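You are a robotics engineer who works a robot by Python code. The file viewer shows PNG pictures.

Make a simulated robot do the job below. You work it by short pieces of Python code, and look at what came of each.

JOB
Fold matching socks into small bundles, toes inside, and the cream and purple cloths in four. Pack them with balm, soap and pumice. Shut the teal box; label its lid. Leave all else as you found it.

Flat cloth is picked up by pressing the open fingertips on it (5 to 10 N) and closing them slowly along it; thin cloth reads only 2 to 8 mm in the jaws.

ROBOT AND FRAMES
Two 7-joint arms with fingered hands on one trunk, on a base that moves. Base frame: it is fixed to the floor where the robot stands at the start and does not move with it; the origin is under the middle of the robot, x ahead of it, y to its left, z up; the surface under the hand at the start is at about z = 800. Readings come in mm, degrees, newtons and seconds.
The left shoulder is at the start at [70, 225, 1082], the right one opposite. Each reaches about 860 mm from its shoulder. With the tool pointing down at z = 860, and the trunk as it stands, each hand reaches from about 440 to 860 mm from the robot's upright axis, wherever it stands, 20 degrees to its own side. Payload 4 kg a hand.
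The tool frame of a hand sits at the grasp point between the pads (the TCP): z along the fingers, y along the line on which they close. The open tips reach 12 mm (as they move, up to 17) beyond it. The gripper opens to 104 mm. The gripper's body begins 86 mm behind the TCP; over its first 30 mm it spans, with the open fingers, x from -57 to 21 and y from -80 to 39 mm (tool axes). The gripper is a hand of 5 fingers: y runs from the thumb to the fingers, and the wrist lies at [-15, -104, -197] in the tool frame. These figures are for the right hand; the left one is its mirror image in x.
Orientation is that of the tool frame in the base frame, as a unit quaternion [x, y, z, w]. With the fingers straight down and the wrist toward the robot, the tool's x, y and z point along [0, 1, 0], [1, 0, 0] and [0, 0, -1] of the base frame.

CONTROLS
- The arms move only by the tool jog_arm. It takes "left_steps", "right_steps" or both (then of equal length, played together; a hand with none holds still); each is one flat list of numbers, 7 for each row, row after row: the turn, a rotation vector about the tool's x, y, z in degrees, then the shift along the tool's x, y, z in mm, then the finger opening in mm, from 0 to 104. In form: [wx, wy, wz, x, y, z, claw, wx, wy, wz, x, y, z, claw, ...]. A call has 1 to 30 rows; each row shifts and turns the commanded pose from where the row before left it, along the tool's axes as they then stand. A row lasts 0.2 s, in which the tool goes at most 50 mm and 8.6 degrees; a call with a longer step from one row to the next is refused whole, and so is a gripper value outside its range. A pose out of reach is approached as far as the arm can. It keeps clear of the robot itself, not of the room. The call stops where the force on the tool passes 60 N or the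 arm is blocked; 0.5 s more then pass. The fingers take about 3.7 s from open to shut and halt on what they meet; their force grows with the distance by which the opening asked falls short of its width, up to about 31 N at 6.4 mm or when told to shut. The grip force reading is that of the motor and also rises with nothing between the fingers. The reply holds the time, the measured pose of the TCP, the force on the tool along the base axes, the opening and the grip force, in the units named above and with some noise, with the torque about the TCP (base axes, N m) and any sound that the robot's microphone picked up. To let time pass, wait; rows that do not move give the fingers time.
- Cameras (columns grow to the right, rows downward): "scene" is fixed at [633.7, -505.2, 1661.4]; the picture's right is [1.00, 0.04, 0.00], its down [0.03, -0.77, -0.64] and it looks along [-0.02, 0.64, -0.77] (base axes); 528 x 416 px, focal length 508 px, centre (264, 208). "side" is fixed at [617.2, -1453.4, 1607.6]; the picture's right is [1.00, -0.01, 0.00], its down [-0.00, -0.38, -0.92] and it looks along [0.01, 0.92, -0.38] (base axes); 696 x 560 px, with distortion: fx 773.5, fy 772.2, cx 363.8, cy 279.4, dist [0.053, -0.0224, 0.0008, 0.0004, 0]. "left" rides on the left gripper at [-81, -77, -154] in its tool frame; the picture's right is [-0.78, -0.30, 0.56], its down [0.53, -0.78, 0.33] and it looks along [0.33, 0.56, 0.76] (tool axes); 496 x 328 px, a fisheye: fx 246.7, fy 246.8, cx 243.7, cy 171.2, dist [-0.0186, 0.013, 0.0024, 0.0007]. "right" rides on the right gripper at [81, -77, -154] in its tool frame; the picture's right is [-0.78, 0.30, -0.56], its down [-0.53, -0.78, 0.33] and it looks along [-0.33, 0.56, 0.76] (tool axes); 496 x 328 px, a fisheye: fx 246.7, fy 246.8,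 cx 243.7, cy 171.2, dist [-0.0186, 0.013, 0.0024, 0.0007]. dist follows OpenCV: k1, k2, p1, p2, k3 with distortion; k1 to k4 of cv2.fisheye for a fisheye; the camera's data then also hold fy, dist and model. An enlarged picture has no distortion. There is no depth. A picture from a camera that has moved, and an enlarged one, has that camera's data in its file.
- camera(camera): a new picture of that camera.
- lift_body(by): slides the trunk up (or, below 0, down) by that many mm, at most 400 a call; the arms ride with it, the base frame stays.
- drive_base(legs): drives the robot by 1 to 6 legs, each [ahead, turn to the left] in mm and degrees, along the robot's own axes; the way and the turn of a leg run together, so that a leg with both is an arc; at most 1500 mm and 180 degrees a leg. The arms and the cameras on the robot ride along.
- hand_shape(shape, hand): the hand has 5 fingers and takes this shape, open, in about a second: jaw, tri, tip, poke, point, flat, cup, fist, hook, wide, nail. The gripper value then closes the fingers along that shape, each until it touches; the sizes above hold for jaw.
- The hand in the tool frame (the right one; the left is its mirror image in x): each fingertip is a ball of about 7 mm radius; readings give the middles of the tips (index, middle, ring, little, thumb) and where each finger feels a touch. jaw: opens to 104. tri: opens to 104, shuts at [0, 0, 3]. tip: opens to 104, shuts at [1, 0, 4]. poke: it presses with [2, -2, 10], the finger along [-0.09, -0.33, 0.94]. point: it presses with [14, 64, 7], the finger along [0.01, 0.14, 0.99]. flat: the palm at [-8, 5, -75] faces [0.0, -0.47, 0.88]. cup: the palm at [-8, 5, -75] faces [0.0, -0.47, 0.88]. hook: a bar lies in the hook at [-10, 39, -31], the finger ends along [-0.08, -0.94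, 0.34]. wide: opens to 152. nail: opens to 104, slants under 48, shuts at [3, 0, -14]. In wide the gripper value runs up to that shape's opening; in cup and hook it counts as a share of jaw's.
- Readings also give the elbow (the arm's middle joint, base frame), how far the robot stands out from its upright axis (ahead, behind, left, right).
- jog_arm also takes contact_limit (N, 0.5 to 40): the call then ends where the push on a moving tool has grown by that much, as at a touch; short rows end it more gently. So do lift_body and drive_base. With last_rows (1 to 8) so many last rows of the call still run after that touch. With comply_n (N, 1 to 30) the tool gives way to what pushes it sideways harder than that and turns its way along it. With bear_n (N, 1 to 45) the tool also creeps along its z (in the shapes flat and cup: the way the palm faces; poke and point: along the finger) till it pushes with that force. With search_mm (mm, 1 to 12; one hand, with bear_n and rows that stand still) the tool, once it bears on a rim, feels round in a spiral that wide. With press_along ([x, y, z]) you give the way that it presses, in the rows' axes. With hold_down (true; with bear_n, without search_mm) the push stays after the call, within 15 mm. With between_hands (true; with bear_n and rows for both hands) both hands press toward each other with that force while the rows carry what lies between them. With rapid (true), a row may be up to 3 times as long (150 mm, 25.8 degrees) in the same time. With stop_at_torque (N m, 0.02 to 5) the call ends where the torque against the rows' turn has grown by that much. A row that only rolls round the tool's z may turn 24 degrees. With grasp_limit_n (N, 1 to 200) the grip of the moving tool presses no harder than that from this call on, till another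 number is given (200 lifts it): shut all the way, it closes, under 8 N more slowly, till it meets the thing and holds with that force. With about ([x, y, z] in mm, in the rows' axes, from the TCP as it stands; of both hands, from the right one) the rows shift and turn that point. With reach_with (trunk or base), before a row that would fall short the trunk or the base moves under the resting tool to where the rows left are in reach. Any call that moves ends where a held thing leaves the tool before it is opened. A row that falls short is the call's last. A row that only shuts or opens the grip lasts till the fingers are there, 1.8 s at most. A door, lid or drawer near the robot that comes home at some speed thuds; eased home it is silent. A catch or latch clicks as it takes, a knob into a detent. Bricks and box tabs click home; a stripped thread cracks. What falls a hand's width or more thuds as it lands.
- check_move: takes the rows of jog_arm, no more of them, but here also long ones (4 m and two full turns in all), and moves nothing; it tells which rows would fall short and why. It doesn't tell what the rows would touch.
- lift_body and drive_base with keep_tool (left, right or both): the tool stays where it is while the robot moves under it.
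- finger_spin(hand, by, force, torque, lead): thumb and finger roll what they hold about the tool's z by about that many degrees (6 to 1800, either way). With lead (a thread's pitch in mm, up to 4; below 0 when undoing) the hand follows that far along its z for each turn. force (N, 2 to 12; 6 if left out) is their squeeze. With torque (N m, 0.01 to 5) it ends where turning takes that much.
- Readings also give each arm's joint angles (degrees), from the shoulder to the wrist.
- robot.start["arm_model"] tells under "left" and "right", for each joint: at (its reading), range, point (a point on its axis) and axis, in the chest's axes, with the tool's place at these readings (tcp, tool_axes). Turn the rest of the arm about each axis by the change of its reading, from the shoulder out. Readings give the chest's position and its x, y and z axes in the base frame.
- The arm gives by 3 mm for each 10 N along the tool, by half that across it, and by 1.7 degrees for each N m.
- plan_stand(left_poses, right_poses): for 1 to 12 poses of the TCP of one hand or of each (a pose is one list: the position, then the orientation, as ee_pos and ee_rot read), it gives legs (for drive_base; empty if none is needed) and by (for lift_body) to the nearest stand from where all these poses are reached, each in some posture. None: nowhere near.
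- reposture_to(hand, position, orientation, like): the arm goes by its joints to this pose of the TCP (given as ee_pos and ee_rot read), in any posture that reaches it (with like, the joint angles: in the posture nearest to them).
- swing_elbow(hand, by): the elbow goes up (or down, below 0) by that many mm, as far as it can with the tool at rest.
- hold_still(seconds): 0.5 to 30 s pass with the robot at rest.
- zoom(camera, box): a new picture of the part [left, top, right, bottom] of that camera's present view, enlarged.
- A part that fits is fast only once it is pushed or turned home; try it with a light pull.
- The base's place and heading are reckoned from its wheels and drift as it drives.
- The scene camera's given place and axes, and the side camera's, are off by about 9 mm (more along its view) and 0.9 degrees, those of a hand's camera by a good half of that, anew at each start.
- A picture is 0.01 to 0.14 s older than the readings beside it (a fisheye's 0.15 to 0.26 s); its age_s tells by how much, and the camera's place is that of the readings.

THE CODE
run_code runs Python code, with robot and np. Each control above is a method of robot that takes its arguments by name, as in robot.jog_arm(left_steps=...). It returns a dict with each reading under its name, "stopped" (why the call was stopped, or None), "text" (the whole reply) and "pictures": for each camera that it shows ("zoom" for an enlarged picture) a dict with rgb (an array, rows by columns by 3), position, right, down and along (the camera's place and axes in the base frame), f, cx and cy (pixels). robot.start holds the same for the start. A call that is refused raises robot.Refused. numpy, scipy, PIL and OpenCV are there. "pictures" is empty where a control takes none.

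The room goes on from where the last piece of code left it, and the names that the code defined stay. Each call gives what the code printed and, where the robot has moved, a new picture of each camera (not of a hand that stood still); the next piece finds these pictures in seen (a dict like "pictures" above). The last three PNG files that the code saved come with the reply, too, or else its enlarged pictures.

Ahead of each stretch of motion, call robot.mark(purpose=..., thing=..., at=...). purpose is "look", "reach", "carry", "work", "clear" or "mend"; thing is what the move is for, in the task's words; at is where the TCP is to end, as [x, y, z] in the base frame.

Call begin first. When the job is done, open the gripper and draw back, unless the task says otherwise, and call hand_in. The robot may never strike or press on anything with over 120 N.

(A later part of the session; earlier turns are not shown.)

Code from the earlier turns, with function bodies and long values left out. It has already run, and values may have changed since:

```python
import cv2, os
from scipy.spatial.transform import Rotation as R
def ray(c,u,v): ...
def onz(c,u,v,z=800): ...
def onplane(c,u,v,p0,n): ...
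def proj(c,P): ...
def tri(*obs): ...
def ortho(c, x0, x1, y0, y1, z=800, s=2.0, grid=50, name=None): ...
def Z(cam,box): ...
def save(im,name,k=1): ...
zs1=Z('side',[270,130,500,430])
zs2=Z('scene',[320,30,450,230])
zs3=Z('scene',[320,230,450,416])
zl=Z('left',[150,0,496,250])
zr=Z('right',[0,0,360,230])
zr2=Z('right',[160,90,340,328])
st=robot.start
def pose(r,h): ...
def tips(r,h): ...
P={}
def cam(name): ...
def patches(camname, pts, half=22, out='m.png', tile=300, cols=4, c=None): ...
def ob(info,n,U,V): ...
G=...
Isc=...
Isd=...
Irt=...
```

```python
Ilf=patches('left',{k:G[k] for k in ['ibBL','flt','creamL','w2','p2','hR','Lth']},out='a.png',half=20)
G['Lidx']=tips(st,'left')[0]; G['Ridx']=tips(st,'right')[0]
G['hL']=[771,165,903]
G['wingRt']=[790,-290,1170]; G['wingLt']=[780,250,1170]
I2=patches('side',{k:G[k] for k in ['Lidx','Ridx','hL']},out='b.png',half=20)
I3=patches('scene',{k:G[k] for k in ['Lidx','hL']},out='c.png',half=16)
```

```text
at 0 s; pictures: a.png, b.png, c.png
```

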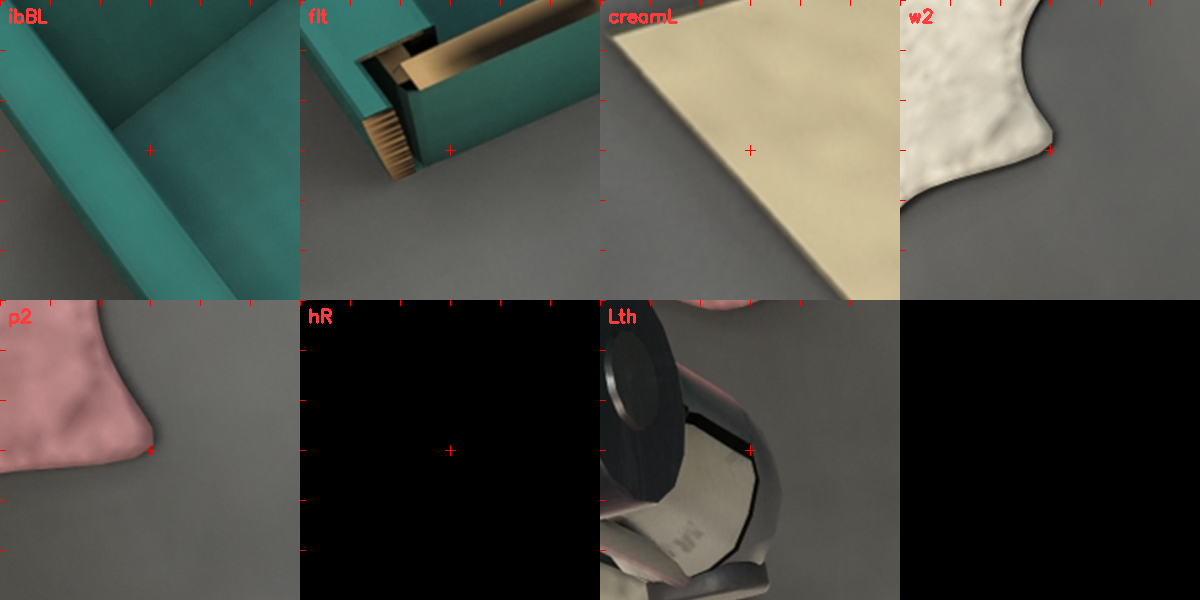

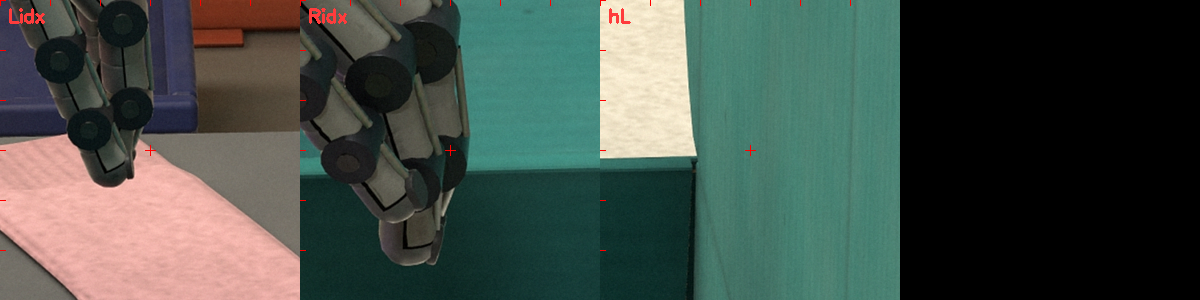

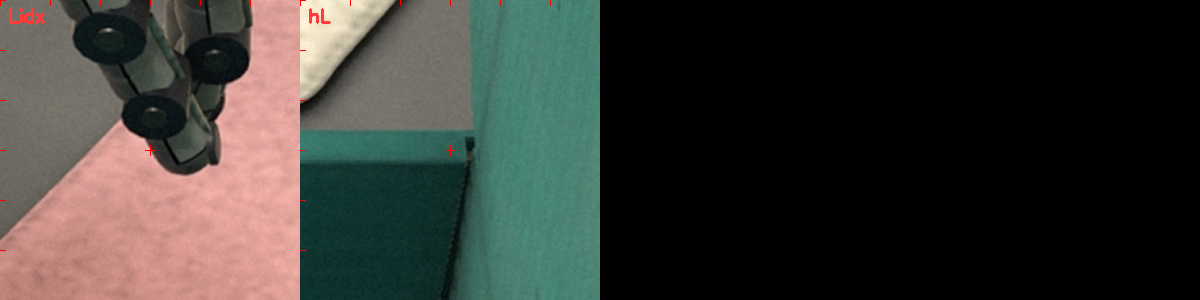

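```python
from scipy.optimize import least_squares
OBS=[] # (camname, pointname, zoomcam,u,v,sigma_px_in_mm)
def add(cn,info,n,U,V,sig=1.0,pn=None):
    z,u,v=ob(info,n,U,V); OBS.append((cn,pn or n,{k:w for k,w in z.items() if k!='rgb'},u,v,sig))
for n,U,V,s in [('ibBL',222,129,2),('frt',827,164,1),('flt',1102,146,1),('hR',195,462,1),('creamR',527,472,.6),('creamL',840,463,.6),('purpL',1130,465,.6),('w2',484,773,1.5),('p2',785,778,1.5),('Lth',178,762,1.2)]: add('scene',Isc,n,U,V,s)
add('scene',I3,'Lidx',184,146,1.2)
for n,U,V,s in [('ibBL',132,157,2),('frb',427,169,1.2),('frt',732,160,1),('flt',1022,157,1),('hR',108,460,1),('creamR',435,473,.6),('purpL',737,467,.6),('purpR',1057,460,.6),('Lth',107,773,1.2),('Rth',410,782,1.2),('labA',782,732,.6),('labB',1042,768,.6)]: add('side',Isd,n,U,V,s)
add('side',I2,'Lidx',107,165,1.2)
for n,U,V,s in [('frb',148,157,1.2),('frt',478,139,1),('hR',758,160,1),('creamR',1064,147,.6),('purpL',157,438,.6),('purpR',453,423,.6),('labA',979,324,.6),('labB',148,734,.6),('ibBL',403,712,3)]: add('right',Irt,n,U,V,s)
for n,U,V,s in [('flt',362,122,1),('creamL',613,38,.6),('w2',1052,140,1.5),('p2',152,442,1.5)]: add('left',Ilf,n,U,V,s)
FIX={'Lth':tips(st,'left')[4],'Rth':tips(st,'right')[4],'Lidx':tips(st,'left')[0]}
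CN=['scene','side','left','right']
CAL={k:np.zeros(6) for k in CN}
def corr(c,cn,x=None):
    x=CAL[cn] if x is None else x
    A=np.stack([c['right'],c['down'],c['along']],1)
    B=A@R.from_rotvec(np.radians(x[3:])).as_matrix()
    d=dict(c); d['position']=np.array(c['position'])+A@x[:3]; d['right'],d['down'],d['along']=B[:,0],B[:,1],B[:,2]; return d
ZP={'creamR':'zc','creamL':'zc','purpL':'zc','purpR':'zc'}
def bundle(extra=None):
    names=sorted({o[1] for o in OBS if o[1] not in FIX})
    x0=np.concatenate([np.zeros(24),[804.]]+[np.array(G[n],float) for n in names])
    def res(x,verbose=False):
        r=[]
        for i,cn in enumerate(CN):
            s=(np.array([5,5,9,.55,.55,.55]) if i<2 else np.array([3,3,5,.32,.32,.32]))
            r+=list(x[6*i:6*i+6]/s)
        pts={n:x[25+3*i:28+3*i] for i,n in enumerate(names)}; pts.update(FIX)
        for cn,n,z,u,v,sig in OBS:
            i=CN.index(cn); c=corr(z,cn,x[6*i:6*i+6])
            dist=np.linalg.norm(pts[n]-c['position'])
            o,d=ray(c,u,v); e=np.cross(pts[n]-o,d)
            r+=list(e/sig)
            if verbose: print(cn,n,round(np.linalg.norm(e),1),end=' | ')
        for n in ZP: r.append((pts[n][2]-x[24])/0.5)
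        r.append((x[24]-804)/4)
        r.append((pts['frt'][2]-pts['flt'][2])/0.7); r.append((pts['frt'][2]-pts['hR'][2])/0.7)
        r.append((pts['frb'][2]-x[24]+3)/1.5)
        r.append((pts['w2'][2]-x[24])/2);r.append((pts['p2'][2]-x[24])/2)
        if extra: r+=list(extra(pts,x))
        return np.array(r)
    s=least_squares(res,x0); res(s.x,True); print()
    for i,cn in enumerate(CN): CAL[cn]=s.x[6*i:6*i+6]; print(cn,np.round(CAL[cn],2).tolist())
    print('zc',s.x[24],'cost',s.cost)
    for i,n in enumerate(names): G[n]=s.x[25+3*i:28+3*i]; print(n,G[n])
bundle()
```

```text
scene ibBL 0.5 | scene frt 0.1 | scene flt 0.1 | scene hR 0.4 | scene creamR 0.2 | scene creamL 0.1 | scene purpL 0.2 | scene w2 0.5 | scene p2 0.5 | scene Lth 0.7 | scene Lidx 1.7 | side ibBL 0.4 | side frb 0.2 | side frt 0.1 | side flt 0.1 | side hR 0.4 | side creamR 0.1 | side purpL 0.4 | side purpR 0.0 | side Lth 0.8 | side Rth 0.9 | side labA 0.0 | side labB 0.0 | side Lidx 0.7 | right frb 0.1 | right frt 0.2 | right hR 0.1 | right creamR 0.2 | right purpL 0.2 | right purpR 0.0 | right labA 0.0 | right labB 0.0 | right ibBL 0.5 | left flt 0.1 | left creamL 0.0 | left w2 0.4 | left p2 0.4 | 
scene [-0.56, -0.05, 3.18, 0.06, -0.42, 0.59]
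side [0.78, -1.43, 2.87, 0.12, 0.38, 0.52]
left [3.48, -1.87, -0.2, 0.11, 0.2, -0.09]
right [-0.26, -2.76, 3.94, 0.06, 0.05, 0.12]
zc 805.4289506575049 cost 6.878264315092749
creamL [427.1 133.9 805.4]
creamR [ 418.  -115.5  805.3]
flt [483.2 162.  904.9]
frb [ 489.9 -206.9  802.2]
frt [ 488.9 -207.1  904.9]
hR [ 773.5 -202.1  905. ]
ibBL [766.8 159.7 801. ]
labA [ 539.6 -271.8  875. ]
labB [ 530.5 -347.1  875.1]
p2 [514.8 261.5 805. ]
purpL [ 420.1 -154.9  805.6]
purpR [ 433.  -403.4  805.4]
w2 [666.5 264.9 805.2]
at 0 s; pictures: none, as the robot has not moved
```

```python
def C(name): return corr(cam(name),name)
def ZC(name,box): return corr(Z(name,box),name)
def ZW(name,x0,x1,y0,y1,z=805,pad=4):
    c=C(name); uv=proj(c,[[x0,y0,z],[x1,y0,z],[x0,y1,z],[x1,y1,z]]); H,W=c['rgb'].shape[:2]
    return ZC(name,[max(0,uv[:,0].min()-pad),max(0,uv[:,1].min()-pad),min(W,uv[:,0].max()+pad),min(H,uv[:,1].max()+pad)])
def top(name,x0,x1,y0,y1,z=805,s=2,out='a.png',grid=50):
    return ortho(ZW(name,x0,x1,y0,y1,z),x0,x1,y0,y1,z,s,grid,out)
top('scene',130,870,200,720,s=1.6,out='a.png')
top('side',100,760,-560,180,s=1.4,out='b.png')
zs1c=corr(zs1,'side'); zs2c=corr(zs2,'scene'); zs3c=corr(zs3,'scene')
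print('wingL top',tri((zs1c,641/1.6,156/1.6),(zs2c,421/2,156/2)))
print('lid top L',tri((zs1c,654/1.6,149/1.6),(zs2c,457/2,219/2)))
print('flap top L',tri((zs1c,663/1.6,36/1.6),(zs2c,499/2,48/2)))
print('lid top R',tri((zs1c,716/1.6,291/1.6),(zs3c,614/2,180/2)))
print('wingR top',tri((zs1c,737/1.6,416/1.6),(zs3c,646/2,611/2)))
for u,v in [(556,790),(520,777),(490,745),(465,690),(456,650)]:
    print(onplane(zs3c,u/2,v/2,[772,-200,905],[1,0.016,-0.05]))
top('scene',100,500,-200,200,s=2,out='c.png');
```

```text
wingL top (array([ 764.8,  247.5, 1145.2]), [0.5, 0.5])
lid top L (array([ 767.5,  167.6, 1172.1]), [0.9, 0.9])
flap top L (array([ 768.7,  145.9, 1258.2]), [0.6, 0.6])
lid top R (array([ 771.3, -189.9, 1184.2]), [0.2, 0.2])
wingR top (array([ 773.5, -282.9, 1143.9]), [0.0, 0.0])
[ 778.2 -276.7 1005. ]
[ 776.1 -260.4  968.3]
[ 774.3 -239.9  937.4]
[ 772.6 -213.2  913.6]
[ 772.1 -197.4  907.8]
at 0 s; pictures: a.png, b.png, c.png
```

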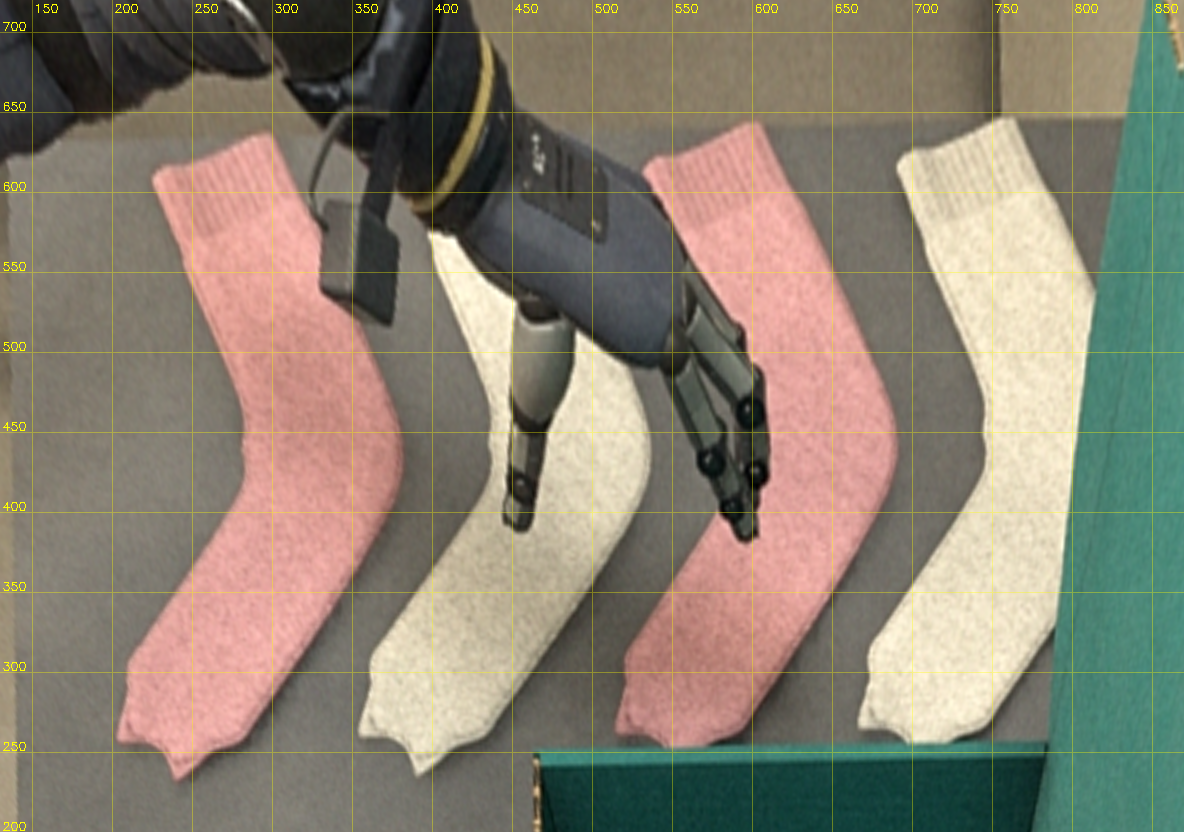

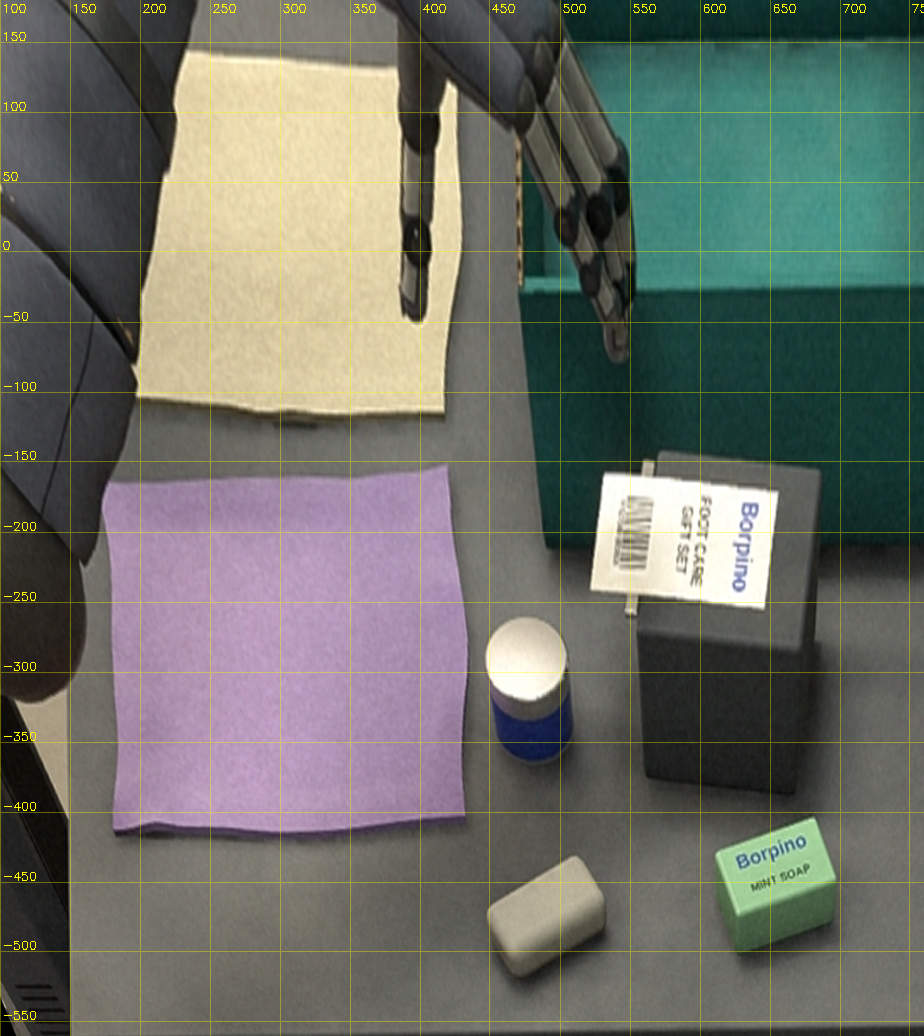

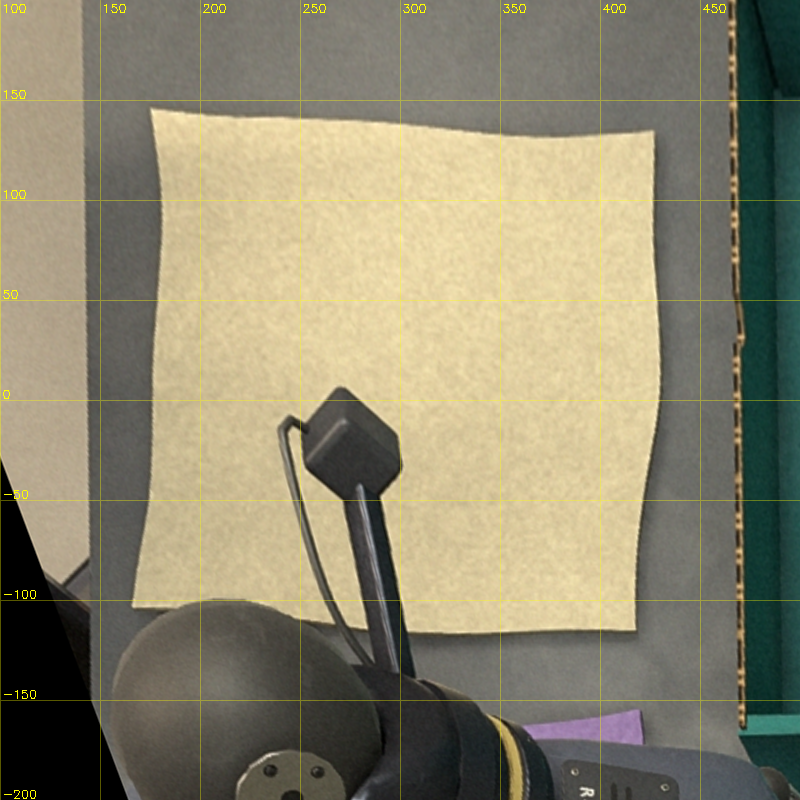

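```python
AM=st['arm_model']
def rotm(a,t):
    K=np.array([[0,-a[2],a[1]],[a[2],0,-a[0]],[-a[1],a[0],0]]); return np.eye(3)+np.sin(t)*K+(1-np.cos(t))*K@K
def fk(h,q,full=False):
    m=AM[h]; Rm=np.eye(3); t=np.zeros(3); pts=[];axs=[]
    for i in range(7):
        a=np.array(m['axis'][i]);a=a/np.linalg.norm(a); p=np.array(m['point'][i])
        pts.append(Rm@p+t); axs.append(Rm@a)
        Ri=rotm(a,np.radians(q[i]-m['at'][i])); t=t+Rm@(p-Ri@p); Rm=Rm@Ri
    pos=Rm@np.array(m['tcp'])+t; Rt=Rm@np.array(m['tool_axes']).T
    return (pos,Rt,np.array(pts),np.array(axs)) if full else (pos,Rt)
def ik(h,pos,Rt,q0,it=80,null=0.0):
    q=np.array(q0,float); rg=np.array(AM[h]['range']); lo,hi=rg[:,0]+2,rg[:,1]-2; mid=(lo+hi)/2
    for k in range(it):
        p,Rc,pts,axs=fk(h,q,True)
        e=np.concatenate([(pos-p)/200,R.from_matrix(Rt@Rc.T).as_rotvec()])
        J=np.vstack([np.cross(axs,p-pts).T/200,axs.T])
        w=np.ones(7)
        for _ in range(3):
            Jw=J*w; Ji=Jw.T@np.linalg.inv(Jw@Jw.T+1e-3*np.eye(6)); dq=Ji@e
            if null and k<it-10:
                g=-null*((q-mid)/(hi-mid))**5*w; dq=dq+(g-Ji@(Jw@g))
            bad=((q<=lo+1e-6)&(dq<0))|((q>=hi-1e-6)&(dq>0))
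            if not bad.any(): break
            w[bad]=0
        dq=np.degrees(dq); mx=np.abs(dq).max()
        if mx>15: dq*=15/mx
        q=np.clip(q+dq,lo,hi)
        if np.linalg.norm(e)<1e-3 and (not null or k>=it-10): break
    p,Rc,pts,axs=fk(h,q,True)
    return q,np.linalg.norm(pos-p),np.degrees(R.from_matrix(Rt@Rc.T).magnitude()),pts
def down(yaw,pitch=0,roll=0):
    # tool down; tool y (thumb->fingers) heads 'yaw' in the base frame; pitch about tool x, roll about tool y
    R0=R.from_matrix(np.array([[0,1,0],[1,0,0],[0,0,-1.]]).T)
    return R.from_euler('z',yaw,degrees=True)*R0*R.from_euler('x',pitch,degrees=True)*R.from_euler('y',roll,degrees=True)
Q0={h:np.array(st[h+'_joint angles']) for h in ('left','right')}
print(fk('left',Q0['left'],True)[2]); print(fk('right',Q0['right'],True)[2])
def reach(h,P,Rt,base=(0,0,0),zc=1082,q0=None):
    Rb=R.from_euler('z',base[2],degrees=True)
    p=Rb.inv().apply(np.array(P,float)-[base[0],base[1],zc]); Rr=(Rb.inv()*Rt).as_matrix()
    q,e,a,pts=ik(h,p,Rr,Q0[h] if q0 is None else q0,it=50,null=0.3)
    return q,e,a,Rb.apply(pts)+[base[0],base[1],zc]
for zc in (1082,1200,1300):
  for yaw in (0,-45,-90):
    print('zc',zc,'yaw',yaw)
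    for y in (200,100,0,-100):
        s=''
        for x in range(200,901,100):
            q,e,a,pts=reach('left',[x,y,812],down(yaw),zc=zc)
            s+=' %4s'%('ok' if e<2 and a<1 else '-')
        print('  y',y,s)
```

```text
[[ 69.8 155.    0.1]
 [ 69.8 225.    0.1]
 [124.4 301.8 -30.1]
 [268.2 472.8 -92.2]
 [334.4 413.2 -44.2]
 [439.2 264.3  62. ]
 [472.3 264.3  18. ]]
[[  69.8 -155.     0.1]
 [  69.8 -225.     0.1]
 [ 108.3 -311.5  -28.9]
 [ 215.5 -508.2  -88.3]
 [ 282.8 -451.   -39. ]
 [ 391.1 -304.3   66.8]
 [ 424.4 -304.4   22.9]]
zc 1082 yaw 0
  y 200     -    -    -   ok   ok   ok   ok    -
  y 100     -    -   ok   ok   ok   ok   ok    -
  y 0     -   ok   ok   ok   ok   ok    -    -
  y -100     -   ok   ok   ok   ok   ok    -    -
zc 1082 yaw -45
  y 200     -    -   ok   ok   ok   ok    -    -
  y 100     -    -   ok   ok   ok   ok    -    -
  y 0     -    -   ok   ok   ok   ok    -    -
  y -100    ok   ok   ok   ok   ok   ok    -    -
zc 1082 yaw -90
  y 200     -   ok   ok   ok   ok    -    -    -
  y 100     -   ok   ok   ok   ok    -    -    -
  y 0     -   ok   ok   ok   ok    -    -    -
  y -100    ok   ok   ok   ok   ok    -    -    -
zc 1200 yaw 0
  y 200     -    -   ok   ok   ok   ok    -    -
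  y 100     -   ok   ok   ok   ok   ok    -    -
  y 0    ok   ok   ok   ok   ok   ok    -    -
  y -100    ok   ok   ok   ok   ok   ok    -    -
zc 1200 yaw -45
  y 200     -   ok   ok   ok   ok   ok    -    -
  y 100     -   ok   ok   ok   ok   ok    -    -
  y 0    ok   ok   ok   ok   ok   ok    -    -
  y -100    ok   ok   ok   ok   ok    -    -    -
zc 1200 yaw -90
  y 200    ok   ok   ok   ok   ok    -    -    -
  y 100     -   ok   ok   ok   ok    -    -    -
  y 0    ok   ok   ok   ok   ok    -    -    -
  y -100    ok   ok   ok   ok   ok    -    -    -
zc 1300 yaw 0
  y 200    ok   ok   ok   ok   ok   ok    -    -
  y 100    ok   ok   ok   ok   ok   ok    -    -
  y 0    ok   ok   ok   ok   ok   ok    -    -
  y -100    ok   ok   ok   ok   ok    -    -    -
zc 1300 yaw -45
  y 200    ok   ok   ok   ok   ok   ok    -    -
  y 100    ok   ok   ok   ok   ok   ok    -    -
  y 0    ok   ok   ok   ok   ok    -    -    -
  y -100    ok   ok   ok   ok   ok    -    -    -
zc 1300 yaw -90
  y 200    ok   ok   ok   ok   ok    -    -    -
  y 100    ok   ok   ok   ok   ok    -    -    -
  y 0    ok   ok   ok   ok   ok    -    -    -
  y -100    ok   ok   ok   ok    -    -    -    -
at 0 s; pictures: none, as the robot has not moved
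```

```python
save(ZW('scene',190,400,220,460),'a.png',2)
save(Z('side',[190,255,330,330]),'b.png',1.5)
save(Z('side',[0,200,250,560]),'c.png',1.5)
def PS(p,Rt): return list(map(float,p))+list(map(float,Rt.as_quat()))
for nm,l,r in [('s4',[[765,565,812],[455,565,812]],[[745,330,812],[435,330,812]]),
               ('s3',[[600,565,812],[290,565,812]],[[590,330,812],[280,330,812]]),
               ('all',[[765,565,812],[290,565,812]],[[745,330,812],[280,330,812]])]:
    o=robot.plan_stand(left_poses=[PS(p,down(-10)) for p in l],right_poses=[PS(p,down(10)) for p in r]); print(nm,o['text'])
print(o)
```

```text
s4 legs: [[0.0, 56.3], [270.4, 0.0], [0.0, -41.3]]
by: 0.0
s3 legs: [[0.0, -90.0], [-225.0, 0.0], [0.0, 105.0]]
by: 0.0
all legs: [[0.0, 56.3], [270.4, 0.0], [0.0, -56.3]]
by: 200.0
{'stopped': None, 'text': 'legs: [[0.0, 56.3], [270.4, 0.0], [0.0, -56.3]]\nby: 200.0', 'legs': [[0.0, 56.3], [270.4, 0.0], [0.0, -56.3]], 'by': 200.0, 'pictures': {}}
at 0 s; pictures: scene, side, a.png, b.png, c.png
```

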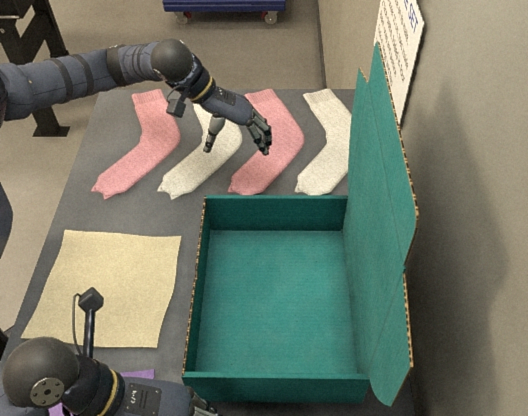

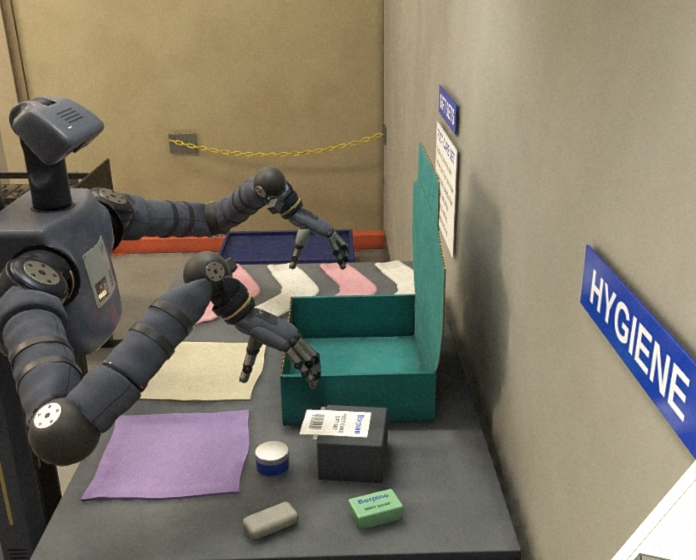

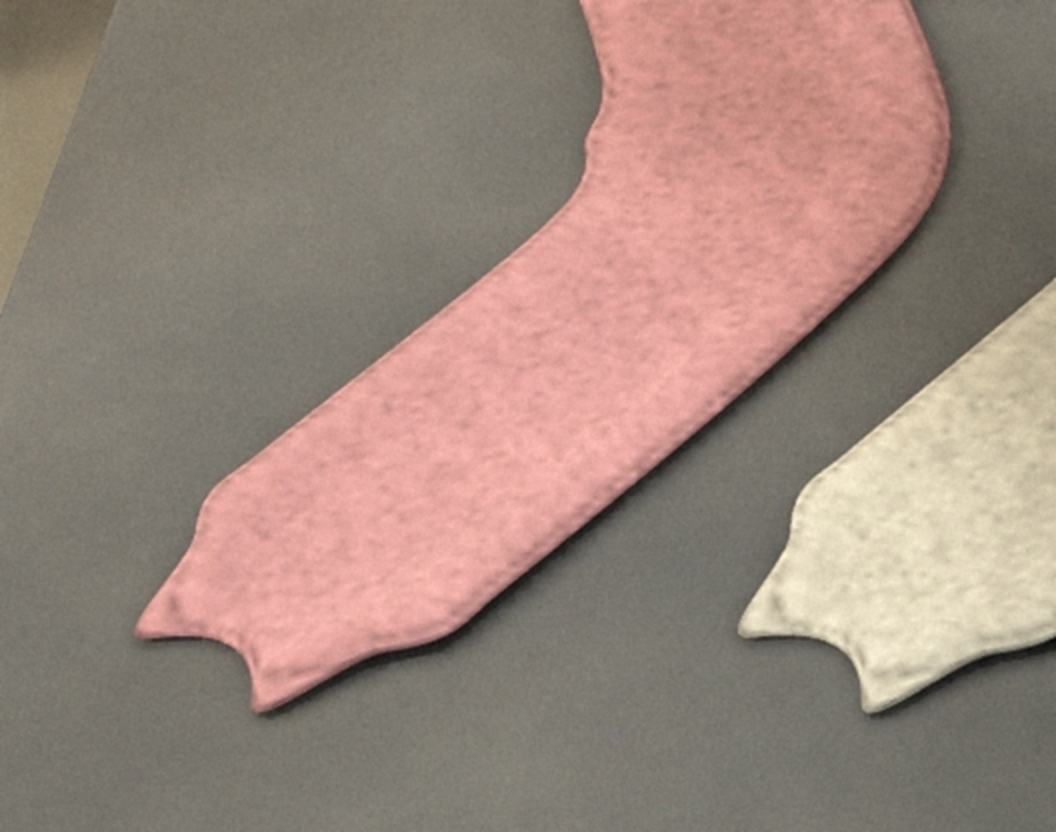

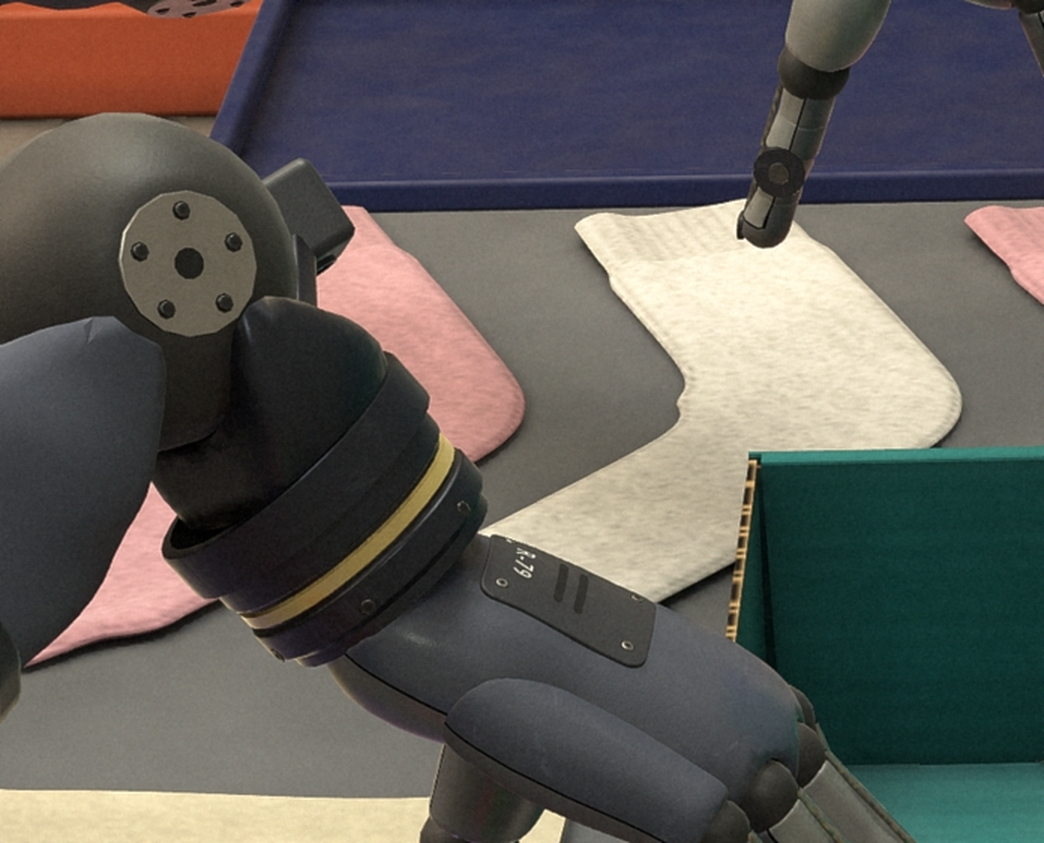

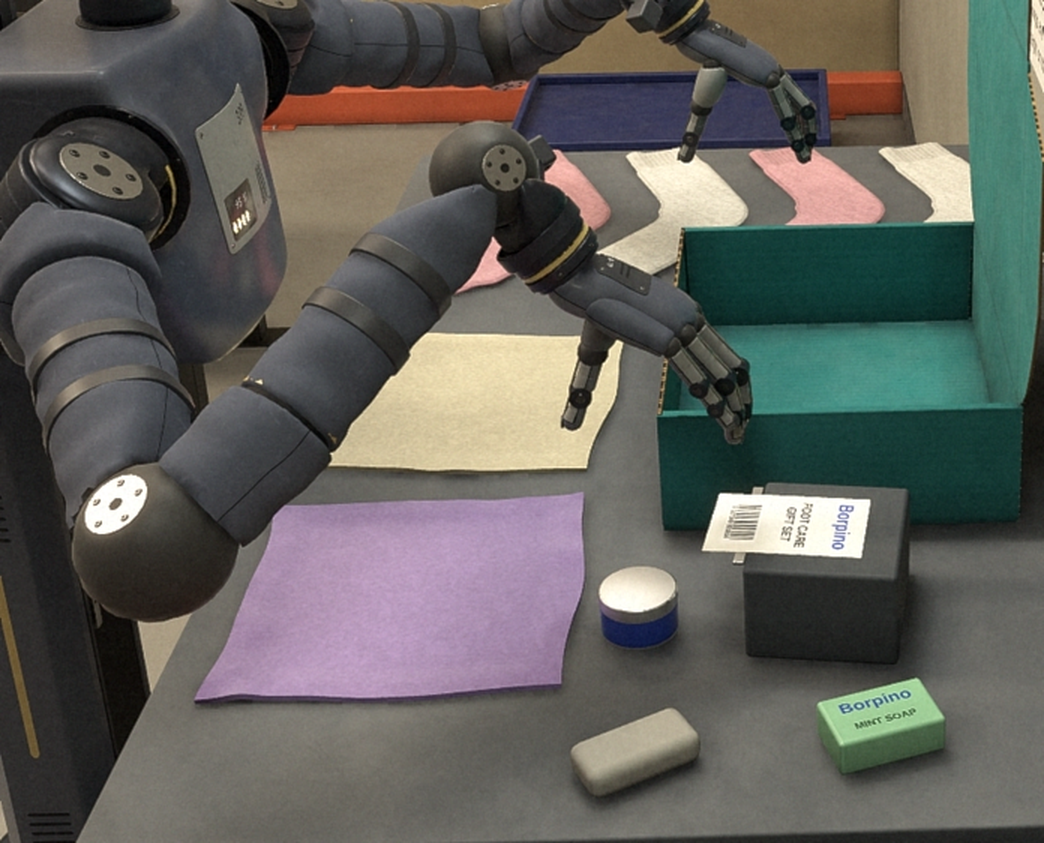

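```python
def margin(h,q):
    rg=np.array(AM[h]['range']); m=np.minimum(q-rg[:,0],rg[:,1]-q); return m.min(),int(m.argmin())+1
def show(h,P,Rt,base,zc,q0=None):
    q,e,a,pts=reach(h,P,Rt,base,zc,q0); m,j=margin(h,q)
    return ('%3d/j%d'%(m,j) if e<2 and a<1 else ' x%4d'%e)
cases=[('left',[760,570,812],down(0)),('right',[735,325,812],down(0)),('left',[450,565,812],down(0)),('right',[426,320,812],down(0)),
       ('left',[295,565,812],down(0)),('right',[272,320,812],down(0)),('right',[395,270,812],down(57)),('right',[430,560,840],down(100)),('right',[240,270,812],down(57)),('right',[550,270,812],down(57)),('left',[420,610,812],down(-70)),('left',[575,610,812],down(-70))]
for base in [(-20,440,0),(-60,440,0),(-20,360,0),(-20,360,8)]:
    for zc in (1082,1160,1230):
        print(base,zc,' '.join(show(h,P,Rt,base,zc) for h,P,Rt in cases))
```

```text
(-20, 440, 0) 1082  32/j2  38/j2  15/j4  11/j4  x  36  x  43   2/j7  x 193  x  42  x  13  24/j4  44/j6
(-20, 440, 0) 1160  27/j4  34/j2  21/j4  11/j5  x  18  x  27   6/j7   2/j3  x  18  x   8  30/j4  49/j6
(-20, 440, 0) 1230  x  10  27/j4  29/j4   2/j5   7/j4  x   4  15/j7  x   1   5/j5  x   6  37/j4  53/j6
(-60, 440, 0) 1082  x  14  22/j7  23/j4  19/j4  x  19  x  28   2/j3  x  66  x  20  x  19  33/j4  42/j6
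(-60, 440, 0) 1160  x  30  x   4  28/j4  14/j5   2/j4  x   8   2/j7  x   2  x   2  x  12  38/j4  47/j6
(-60, 440, 0) 1230  x  56  x  41  36/j4   5/j5  12/j4  x   2  13/j3  x   3  10/j4  x  11  45/j4  48/j2
(-20, 360, 0) 1082  40/j2  26/j2  13/j4  18/j4  x  49  x  14  14/j4  x 169  x  39  x  25  29/j4  41/j6
(-20, 360, 0) 1160  31/j4  22/j2  19/j4  18/j5  x  34   3/j4  20/j4  x 176  x  22  x  36  34/j4  45/j6
(-20, 360, 0) 1230  x   4  x   5  27/j4   9/j5   4/j4   8/j5  23/j5  x  69   2/j5  x  14  41/j4  49/j6
(-20, 360, 8) 1082   5/j4  42/j2  19/j4  11/j4  x  33  x  26   8/j4  x  43  x  53  x  20  35/j4  39/j6
(-20, 360, 8) 1160  x  17  39/j2  25/j4  15/j5  x  14  x   7  14/j4  x 118  x  36   2/j7  40/j4  44/j6
(-20, 360, 8) 1230  x  45  33/j2  32/j4   6/j5   8/j4   5/j3  18/j5  x   1   2/j5   2/j7  47/j4  47/j6
at 0 s; pictures: none, as the robot has not moved
```

```python
np.set_printoptions(precision=3,suppress=True,linewidth=160)
for h in ('left','right'):
    p,Rt,pts,axs=fk(h,np.zeros(7),True); print(h,p);print(Rt);print(pts);print(axs)
np.set_printoptions(precision=1,suppress=True,linewidth=160)
```

```text
left [  34.65   210.004 -860.329]
[[ 0.     0.799 -0.602]
 [ 1.    -0.    -0.   ]
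 [-0.    -0.602 -0.799]]
[[  69.8    155.       0.1  ]
 [  69.8    225.       0.1  ]
 [  69.778  225.015  -98.907]
 [  89.806  225.041 -329.925]
 [  69.848  224.983 -429.165]
 [  69.861  224.996 -639.908]
 [  69.95   224.952 -694.888]]
[[ 0. -1.  0.]
 [ 1.  0.  0.]
 [-0.  0.  1.]
 [-0. -1.  0.]
 [-0.  0.  1.]
 [-0. -1.  0.]
 [-0.  0.  1.]]
right [  34.401 -209.929 -860.218]
[[-0.     0.799 -0.602]
 [ 1.     0.    -0.   ]
 [-0.    -0.602 -0.799]]
[[  69.8   -155.       0.1  ]
 [  69.8   -225.       0.1  ]
 [  69.838 -224.969  -98.923]
 [  89.825 -224.984 -329.842]
 [  69.783 -224.928 -428.988]
 [  69.769 -224.976 -639.787]
 [  69.729 -224.922 -694.827]]
[[ 0. -1.  0.]
 [-1.  0. -0.]
 [ 0. -0. -1.]
 [ 0. -1.  0.]
 [ 0. -0. -1.]
 [ 0. -1.  0.]
 [-0. -0. -1.]]
at 0 s; pictures: none, as the robot has not moved
```

```python
import warnings; warnings.filterwarnings('ignore')
T0=np.array([[0,0.7988,-0.6016],[1,0,0],[0,-0.6016,-0.7988]])
RG=np.array(AM['left']['range'])
def aik(h,p,Rm,n=72):
    s=1 if h=='left' else -1
    S=np.array([69.8,225*s,0]); Rw=Rm@T0.T
    W=p-Rw@np.array([-35.3,-15*s,-220.4]); d=W-S; D=np.linalg.norm(d)
    l1=np.hypot(20,330); l2=np.hypot(20,310); off=np.arctan2(20,330)+np.arctan2(20,310)
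    c=(D*D-l1*l1-l2*l2)/(2*l1*l2)
    if abs(c)>1: return None
    q4=np.arccos(c)+off
    Re=R.from_rotvec([0,-q4,0]); E0=np.array([20,0,-330.]); W0=E0+Re.apply([-20,0,-310.])
    a=np.cross(W0/D,d/D); Ra=R.from_rotvec(a/max(np.linalg.norm(a),1e-9)*np.arccos(np.clip(W0@d/D/D,-1,1)))
    Rs=R.from_rotvec(np.outer(np.linspace(0,2*np.pi,n,endpoint=False),d/D))*Ra
    e=Rs.as_euler('YXZ',degrees=True); E=S+Rs.apply(E0)
    w=((Rs*Re).inv()*R.from_matrix(Rw)).as_euler('ZYZ',degrees=True)
    wrap=lambda x:(x+180)%360-180
    out=[]
    for sb in (0,1):
        sh=np.stack([-e[:,0],s*e[:,1],s*e[:,2]],1) if sb==0 else np.stack([wrap(-e[:,0]+180),wrap(180-s*e[:,1]),wrap(s*e[:,2]+180)],1)
        for wb in (0,1):
            wr=np.stack([s*w[:,0],-w[:,1],s*w[:,2]],1) if wb==0 else np.stack([wrap(s*w[:,0]+180),w[:,1],wrap(s*w[:,2]+180)],1)
            q=np.hstack([sh,np.full((n,1),np.degrees(q4)),wr])
            out.append(np.hstack([q,E,np.minimum(q-RG[:,0],RG[:,1]-q).min(1)[:,None],np.full((n,1),sb),np.full((n,1),wb)]))
    return np.vstack(out),W
def best(h,P,Rt,base,zc,wb=None):
    Rb=R.from_euler('z',base[2],degrees=True); o=np.array([base[0],base[1],zc])
    r=aik(h,Rb.inv().apply(np.array(P,float)-o),(Rb.inv()*Rt).as_matrix())
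    if r is None: return None
    A,W=r; s=1 if h=='left' else -1
    ok=(A[:,11]==0)&(A[:,9]+zc>900)&((s*A[:,8]>215)|(A[:,7]>230))
    if wb is not None: ok&=A[:,12]==wb
    if not ok.any(): return None
    A=A[ok]; return A[A[:,10].argmax()]
def sh2(h,P,Rt,base,zc):
    s=''
    for wb in (0,1):
        b=best(h,P,Rt,base,zc,wb); s+=('%4d'%b[10] if b is not None else '   x')
    return s+' |'
print(best('left',st['left_ee_pos'],down(0),(0,0,0),1082,0)); print(best('right',st['right_ee_pos'],down(0),(0,0,0),1082,1))
for base in [(-20,440,0),(-60,440,0),(-20,360,0),(-20,360,8)]:
    for zc in (1082,1160,1230):
        print(base,zc,''.join(sh2(h,P,Rt,base,zc) for h,P,Rt in cases))
```

```text
[ 79.4  58.8 -65.3 115.3  61.8 -84.2  52.7 254.8 497.7 -26.1  28.7   0.    0. ]
[ 128.3   70.  -120.7  123.6 -106.9   65.6 -122.8  177.4 -529.2   72.1   20.4    0.     1. ]
(-20, 440, 0) 1082   34  31 |  38  38 |  15  15 |  11  11 | -10 -10 | -13 -13 |  15   5 |  35  31 | -12 -12 |  49  18 |  24  14 |  57  38 |
(-20, 440, 0) 1160   27  27 |  35  35 |  21  16 |  17  15 |  -2  -2 |  -4  -4 |  20  14 |  34  30 |  -4  -4 |  54  28 |  30  27 |  62  42 |
(-20, 440, 0) 1230    x   x |  28  28 |  29   7 |  25   6 |   7   3 |   5   5 |  28  28 |  33  31 |   6   6 |  61  34 |  37  36 |  60  48 |
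(-60, 440, 0) 1082    x   x |  24  22 |  23  23 |  19  19 |  -4  -4 |  -7  -7 |  23   0 |  33  32 |  -6  -6 |  60  23 |  33  22 |  54  43 |
(-60, 440, 0) 1160    x   x |   x   x |  28  20 |  24  18 |   2   2 |   0   0 |  28  14 |  32  32 |   1   1 |  64  32 |  38  30 |  58  48 |
(-60, 440, 0) 1230    x   x |   x   x |  36  11 |  32   9 |  12   0 |   9   3 |  35  29 |  29  29 |  10  10 |  61  37 |  45  38 |  51  51 |
(-20, 360, 0) 1082   41  23 |  26  26 |  13  13 |  18  18 | -14 -14 |  -3  -3 |  14  14 |  21  21 | -13 -13 |  49   6 |  29  29 |  51  47 |
(-20, 360, 0) 1160   31  20 |  22  22 |  19  12 |  23  21 |  -5  -9 |   3   3 |  20  20 |  21  21 |  -4  -4 |  54  20 |  34  34 |  57  52 |
(-20, 360, 0) 1230    x   x |   x   x |  27   2 |  31  14 |   4 -11 |  13  13 |  28  23 |  19  19 |   6   6 |  58  26 |  41  41 |  59  59 |
(-20, 360, 8) 1082    x   x |  42  42 |  19  19 |  11  11 |  -9  -9 |  -7  -7 |   8   8 |  33  25 | -18 -18 |  41   0 |  35  33 |  50  50 |
(-20, 360, 8) 1160    x   x |  39  39 |  25  16 |  17  17 |  -1  -3 |   0   0 |  14  14 |  32  26 |  -8  -8 |  46  13 |  40  38 |  55  55 |
(-20, 360, 8) 1230    x   x |  34  34 |  32   6 |  25  11 |   8 -13 |   9   9 |  22  20 |  30  27 |   2   2 |  53  26 |  47  44 |  50  50 |
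at 0 s; pictures: none, as the robot has not moved
```

```python
LAST=st
def brief(r,hands=('left','right')):
    print('t',r.get('time_s'),'stopped:',r['stopped'],'| base',r.get('robot x, y, heading'),'chest z',r['chest position'][2] if 'chest position' in r else None)
    for h in hands:
        print(' ',h,np.array(r[h+'_ee_pos']),'F',np.array(r[h+'_contact_force']),'open',r[h+'_opening'],'grip',r[h+'_grasp_force'],'q',np.round(r[h+'_joint angles']).astype(int).tolist())
    known={'stopped','text','time_s','pictures','trunk travel left (down, up)','robot x, y, heading','stands out','chest position','chest axes'}
    for k,v in r.items():
        if k in known: continue
        if any(k==h+s for h in('left','right') for s in ('_ee_pos','_ee_rot','_contact_force','_ft_torque','_opening','_grasp_force','_shape','_fingertips','_joint angles','_elbow')): continue
        print('   ',k,':',v)
robot.mark(purpose='reach',thing='socks',at=[760,570,812])
r=robot.drive_base(legs=[[-330,0],[0,80]]); LAST=r; print(r['text'])
```

```text
time_s: 5.8
left_ee_pos: [-474.6, 577.3, 946.7]
left_ee_rot: [0.091, 0.996, 0.0, 0.0]
left_contact_force: [-1.0, -0.7, 0.8]
left_ft_torque: [0.02, 0.08, -0.03]
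left_opening: 103.7
left_grasp_force: 0.1
left_shape: jaw
left_fingertips: [[-6.4, 57.9, 3.4], [10.6, 58.4, 3.9], [27.7, 60.4, -0.1], [43.2, 57.3, -19.2], [0.5, -59.0, 2.1]]
left_joint angles: [61.1, 50.8, -41.1, 115.3, 53.7, -96.0, 45.3]
left_elbow: [-744.0, 347.0, 990.0]
right_ee_pos: [45.8, 433.1, 951.5]
right_ee_rot: [0.091, 0.996, 0.0, 0.0]
right_contact_force: [0.2, 0.5, -0.5]
right_ft_torque: [-0.49, 0.06, 0.06]
right_opening: 103.7
right_grasp_force: 0.1
right_shape: jaw
right_fingertips: [[6.5, 57.8, 2.6], [-11.4, 58.9, 4.1], [-28.1, 58.9, 0.0], [-42.9, 56.2, -18.9], [0.1, -59.8, 1.6]]
right_joint angles: [53.0, 60.9, -31.4, 123.7, -120.2, 95.2, -135.6]
right_elbow: [211.0, 118.0, 994.0]
trunk travel left (down, up): [-577.0, 363.0]
robot x, y, heading: [-328.0, -3.9, 79.5]
stands out: [620.0, 270.0, 550.0, 590.0]
chest position: [-328.2, -2.5, 1082.0]
chest axes: [[0.1804, 0.9836, -0.0001], [-0.9836, 0.1804, 0.0], [0.0, 0.0001, 1.0]]
at 6 s; pictures: scene, right, left, side
```

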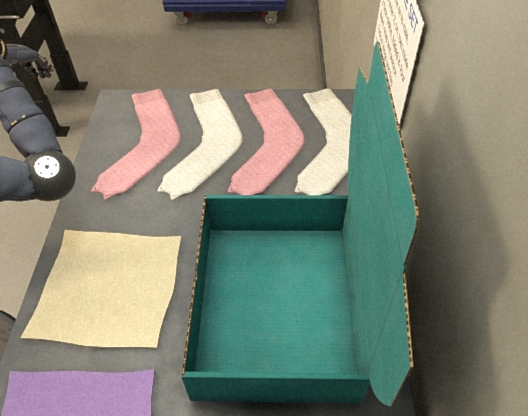

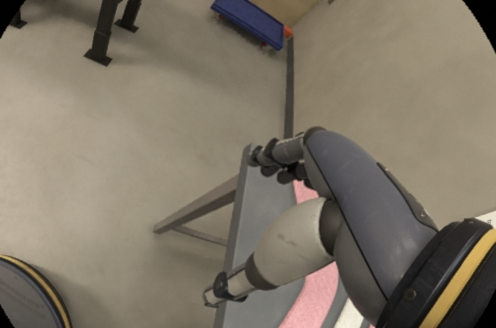

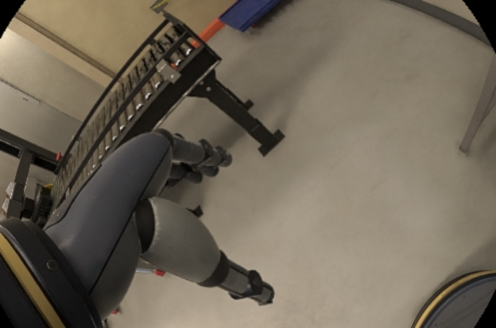

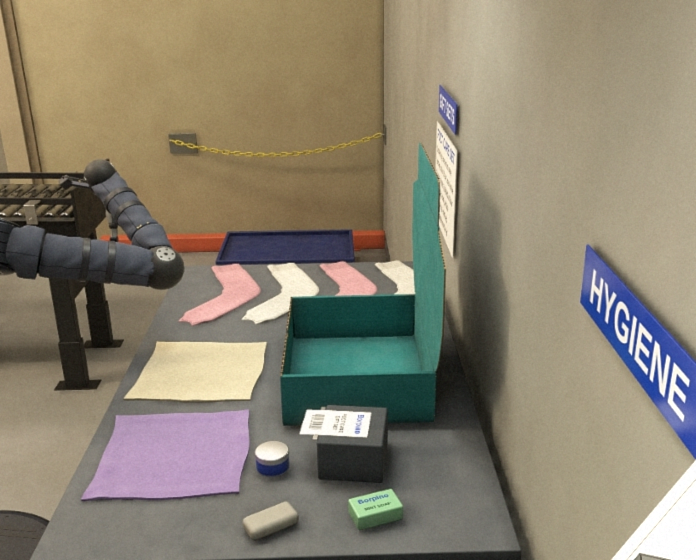

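```python
cr=corr(seen['right'],'right'); cl=corr(seen['left'],'left'); cs=corr(seen['side'],'side')
print('leg foot',onz(cr,154,231,0),onz(cl,463,152,0),onz(cr,160,234,0))
print('table corner',onz(cr,252,143,801))
print('conveyor foot',onz(cl,270,145,0),onz(cs,78,384,0),'top',tri((cl,221,58),(cs,104,205)),tri((cl,163,5),(cs,108,160)))
print('base rim',[np.round(np.linalg.norm(onz(cr,u,v,z)[:2]-[-328,-3])) for z in (200,250,300,350) for u,v in [(10,256),(50,281),(70,320)]])
save(Z('right',[120,130,280,290]),'a.png',1.6)
SC0=ZW('scene',130,870,200,720)
top('scene',130,870,200,720,s=1.6,out='b.png');
```

```text
leg foot [171.2 590.    0. ] [170.  594.8   0. ] [202.  585.8   0. ]
table corner [130.2 630.4 801. ]
conveyor foot [-509.2 1370.2    0. ] [-502.1 1369.6    0. ] top (array([-333.9, 1330.8,  709. ]), [75.8, 75.8]) (array([-361.4, 1695.1,  864.8]), [7.8, 7.8])
base rim [np.float64(278.0), np.float64(294.0), np.float64(284.0), np.float64(283.0), np.float64(304.0), np.float64(292.0), np.float64(289.0), np.float64(313.0), np.float64(301.0), np.float64(296.0), np.float64(323.0), np.float64(311.0)]
at 6 s; pictures: a.png, b.png
```

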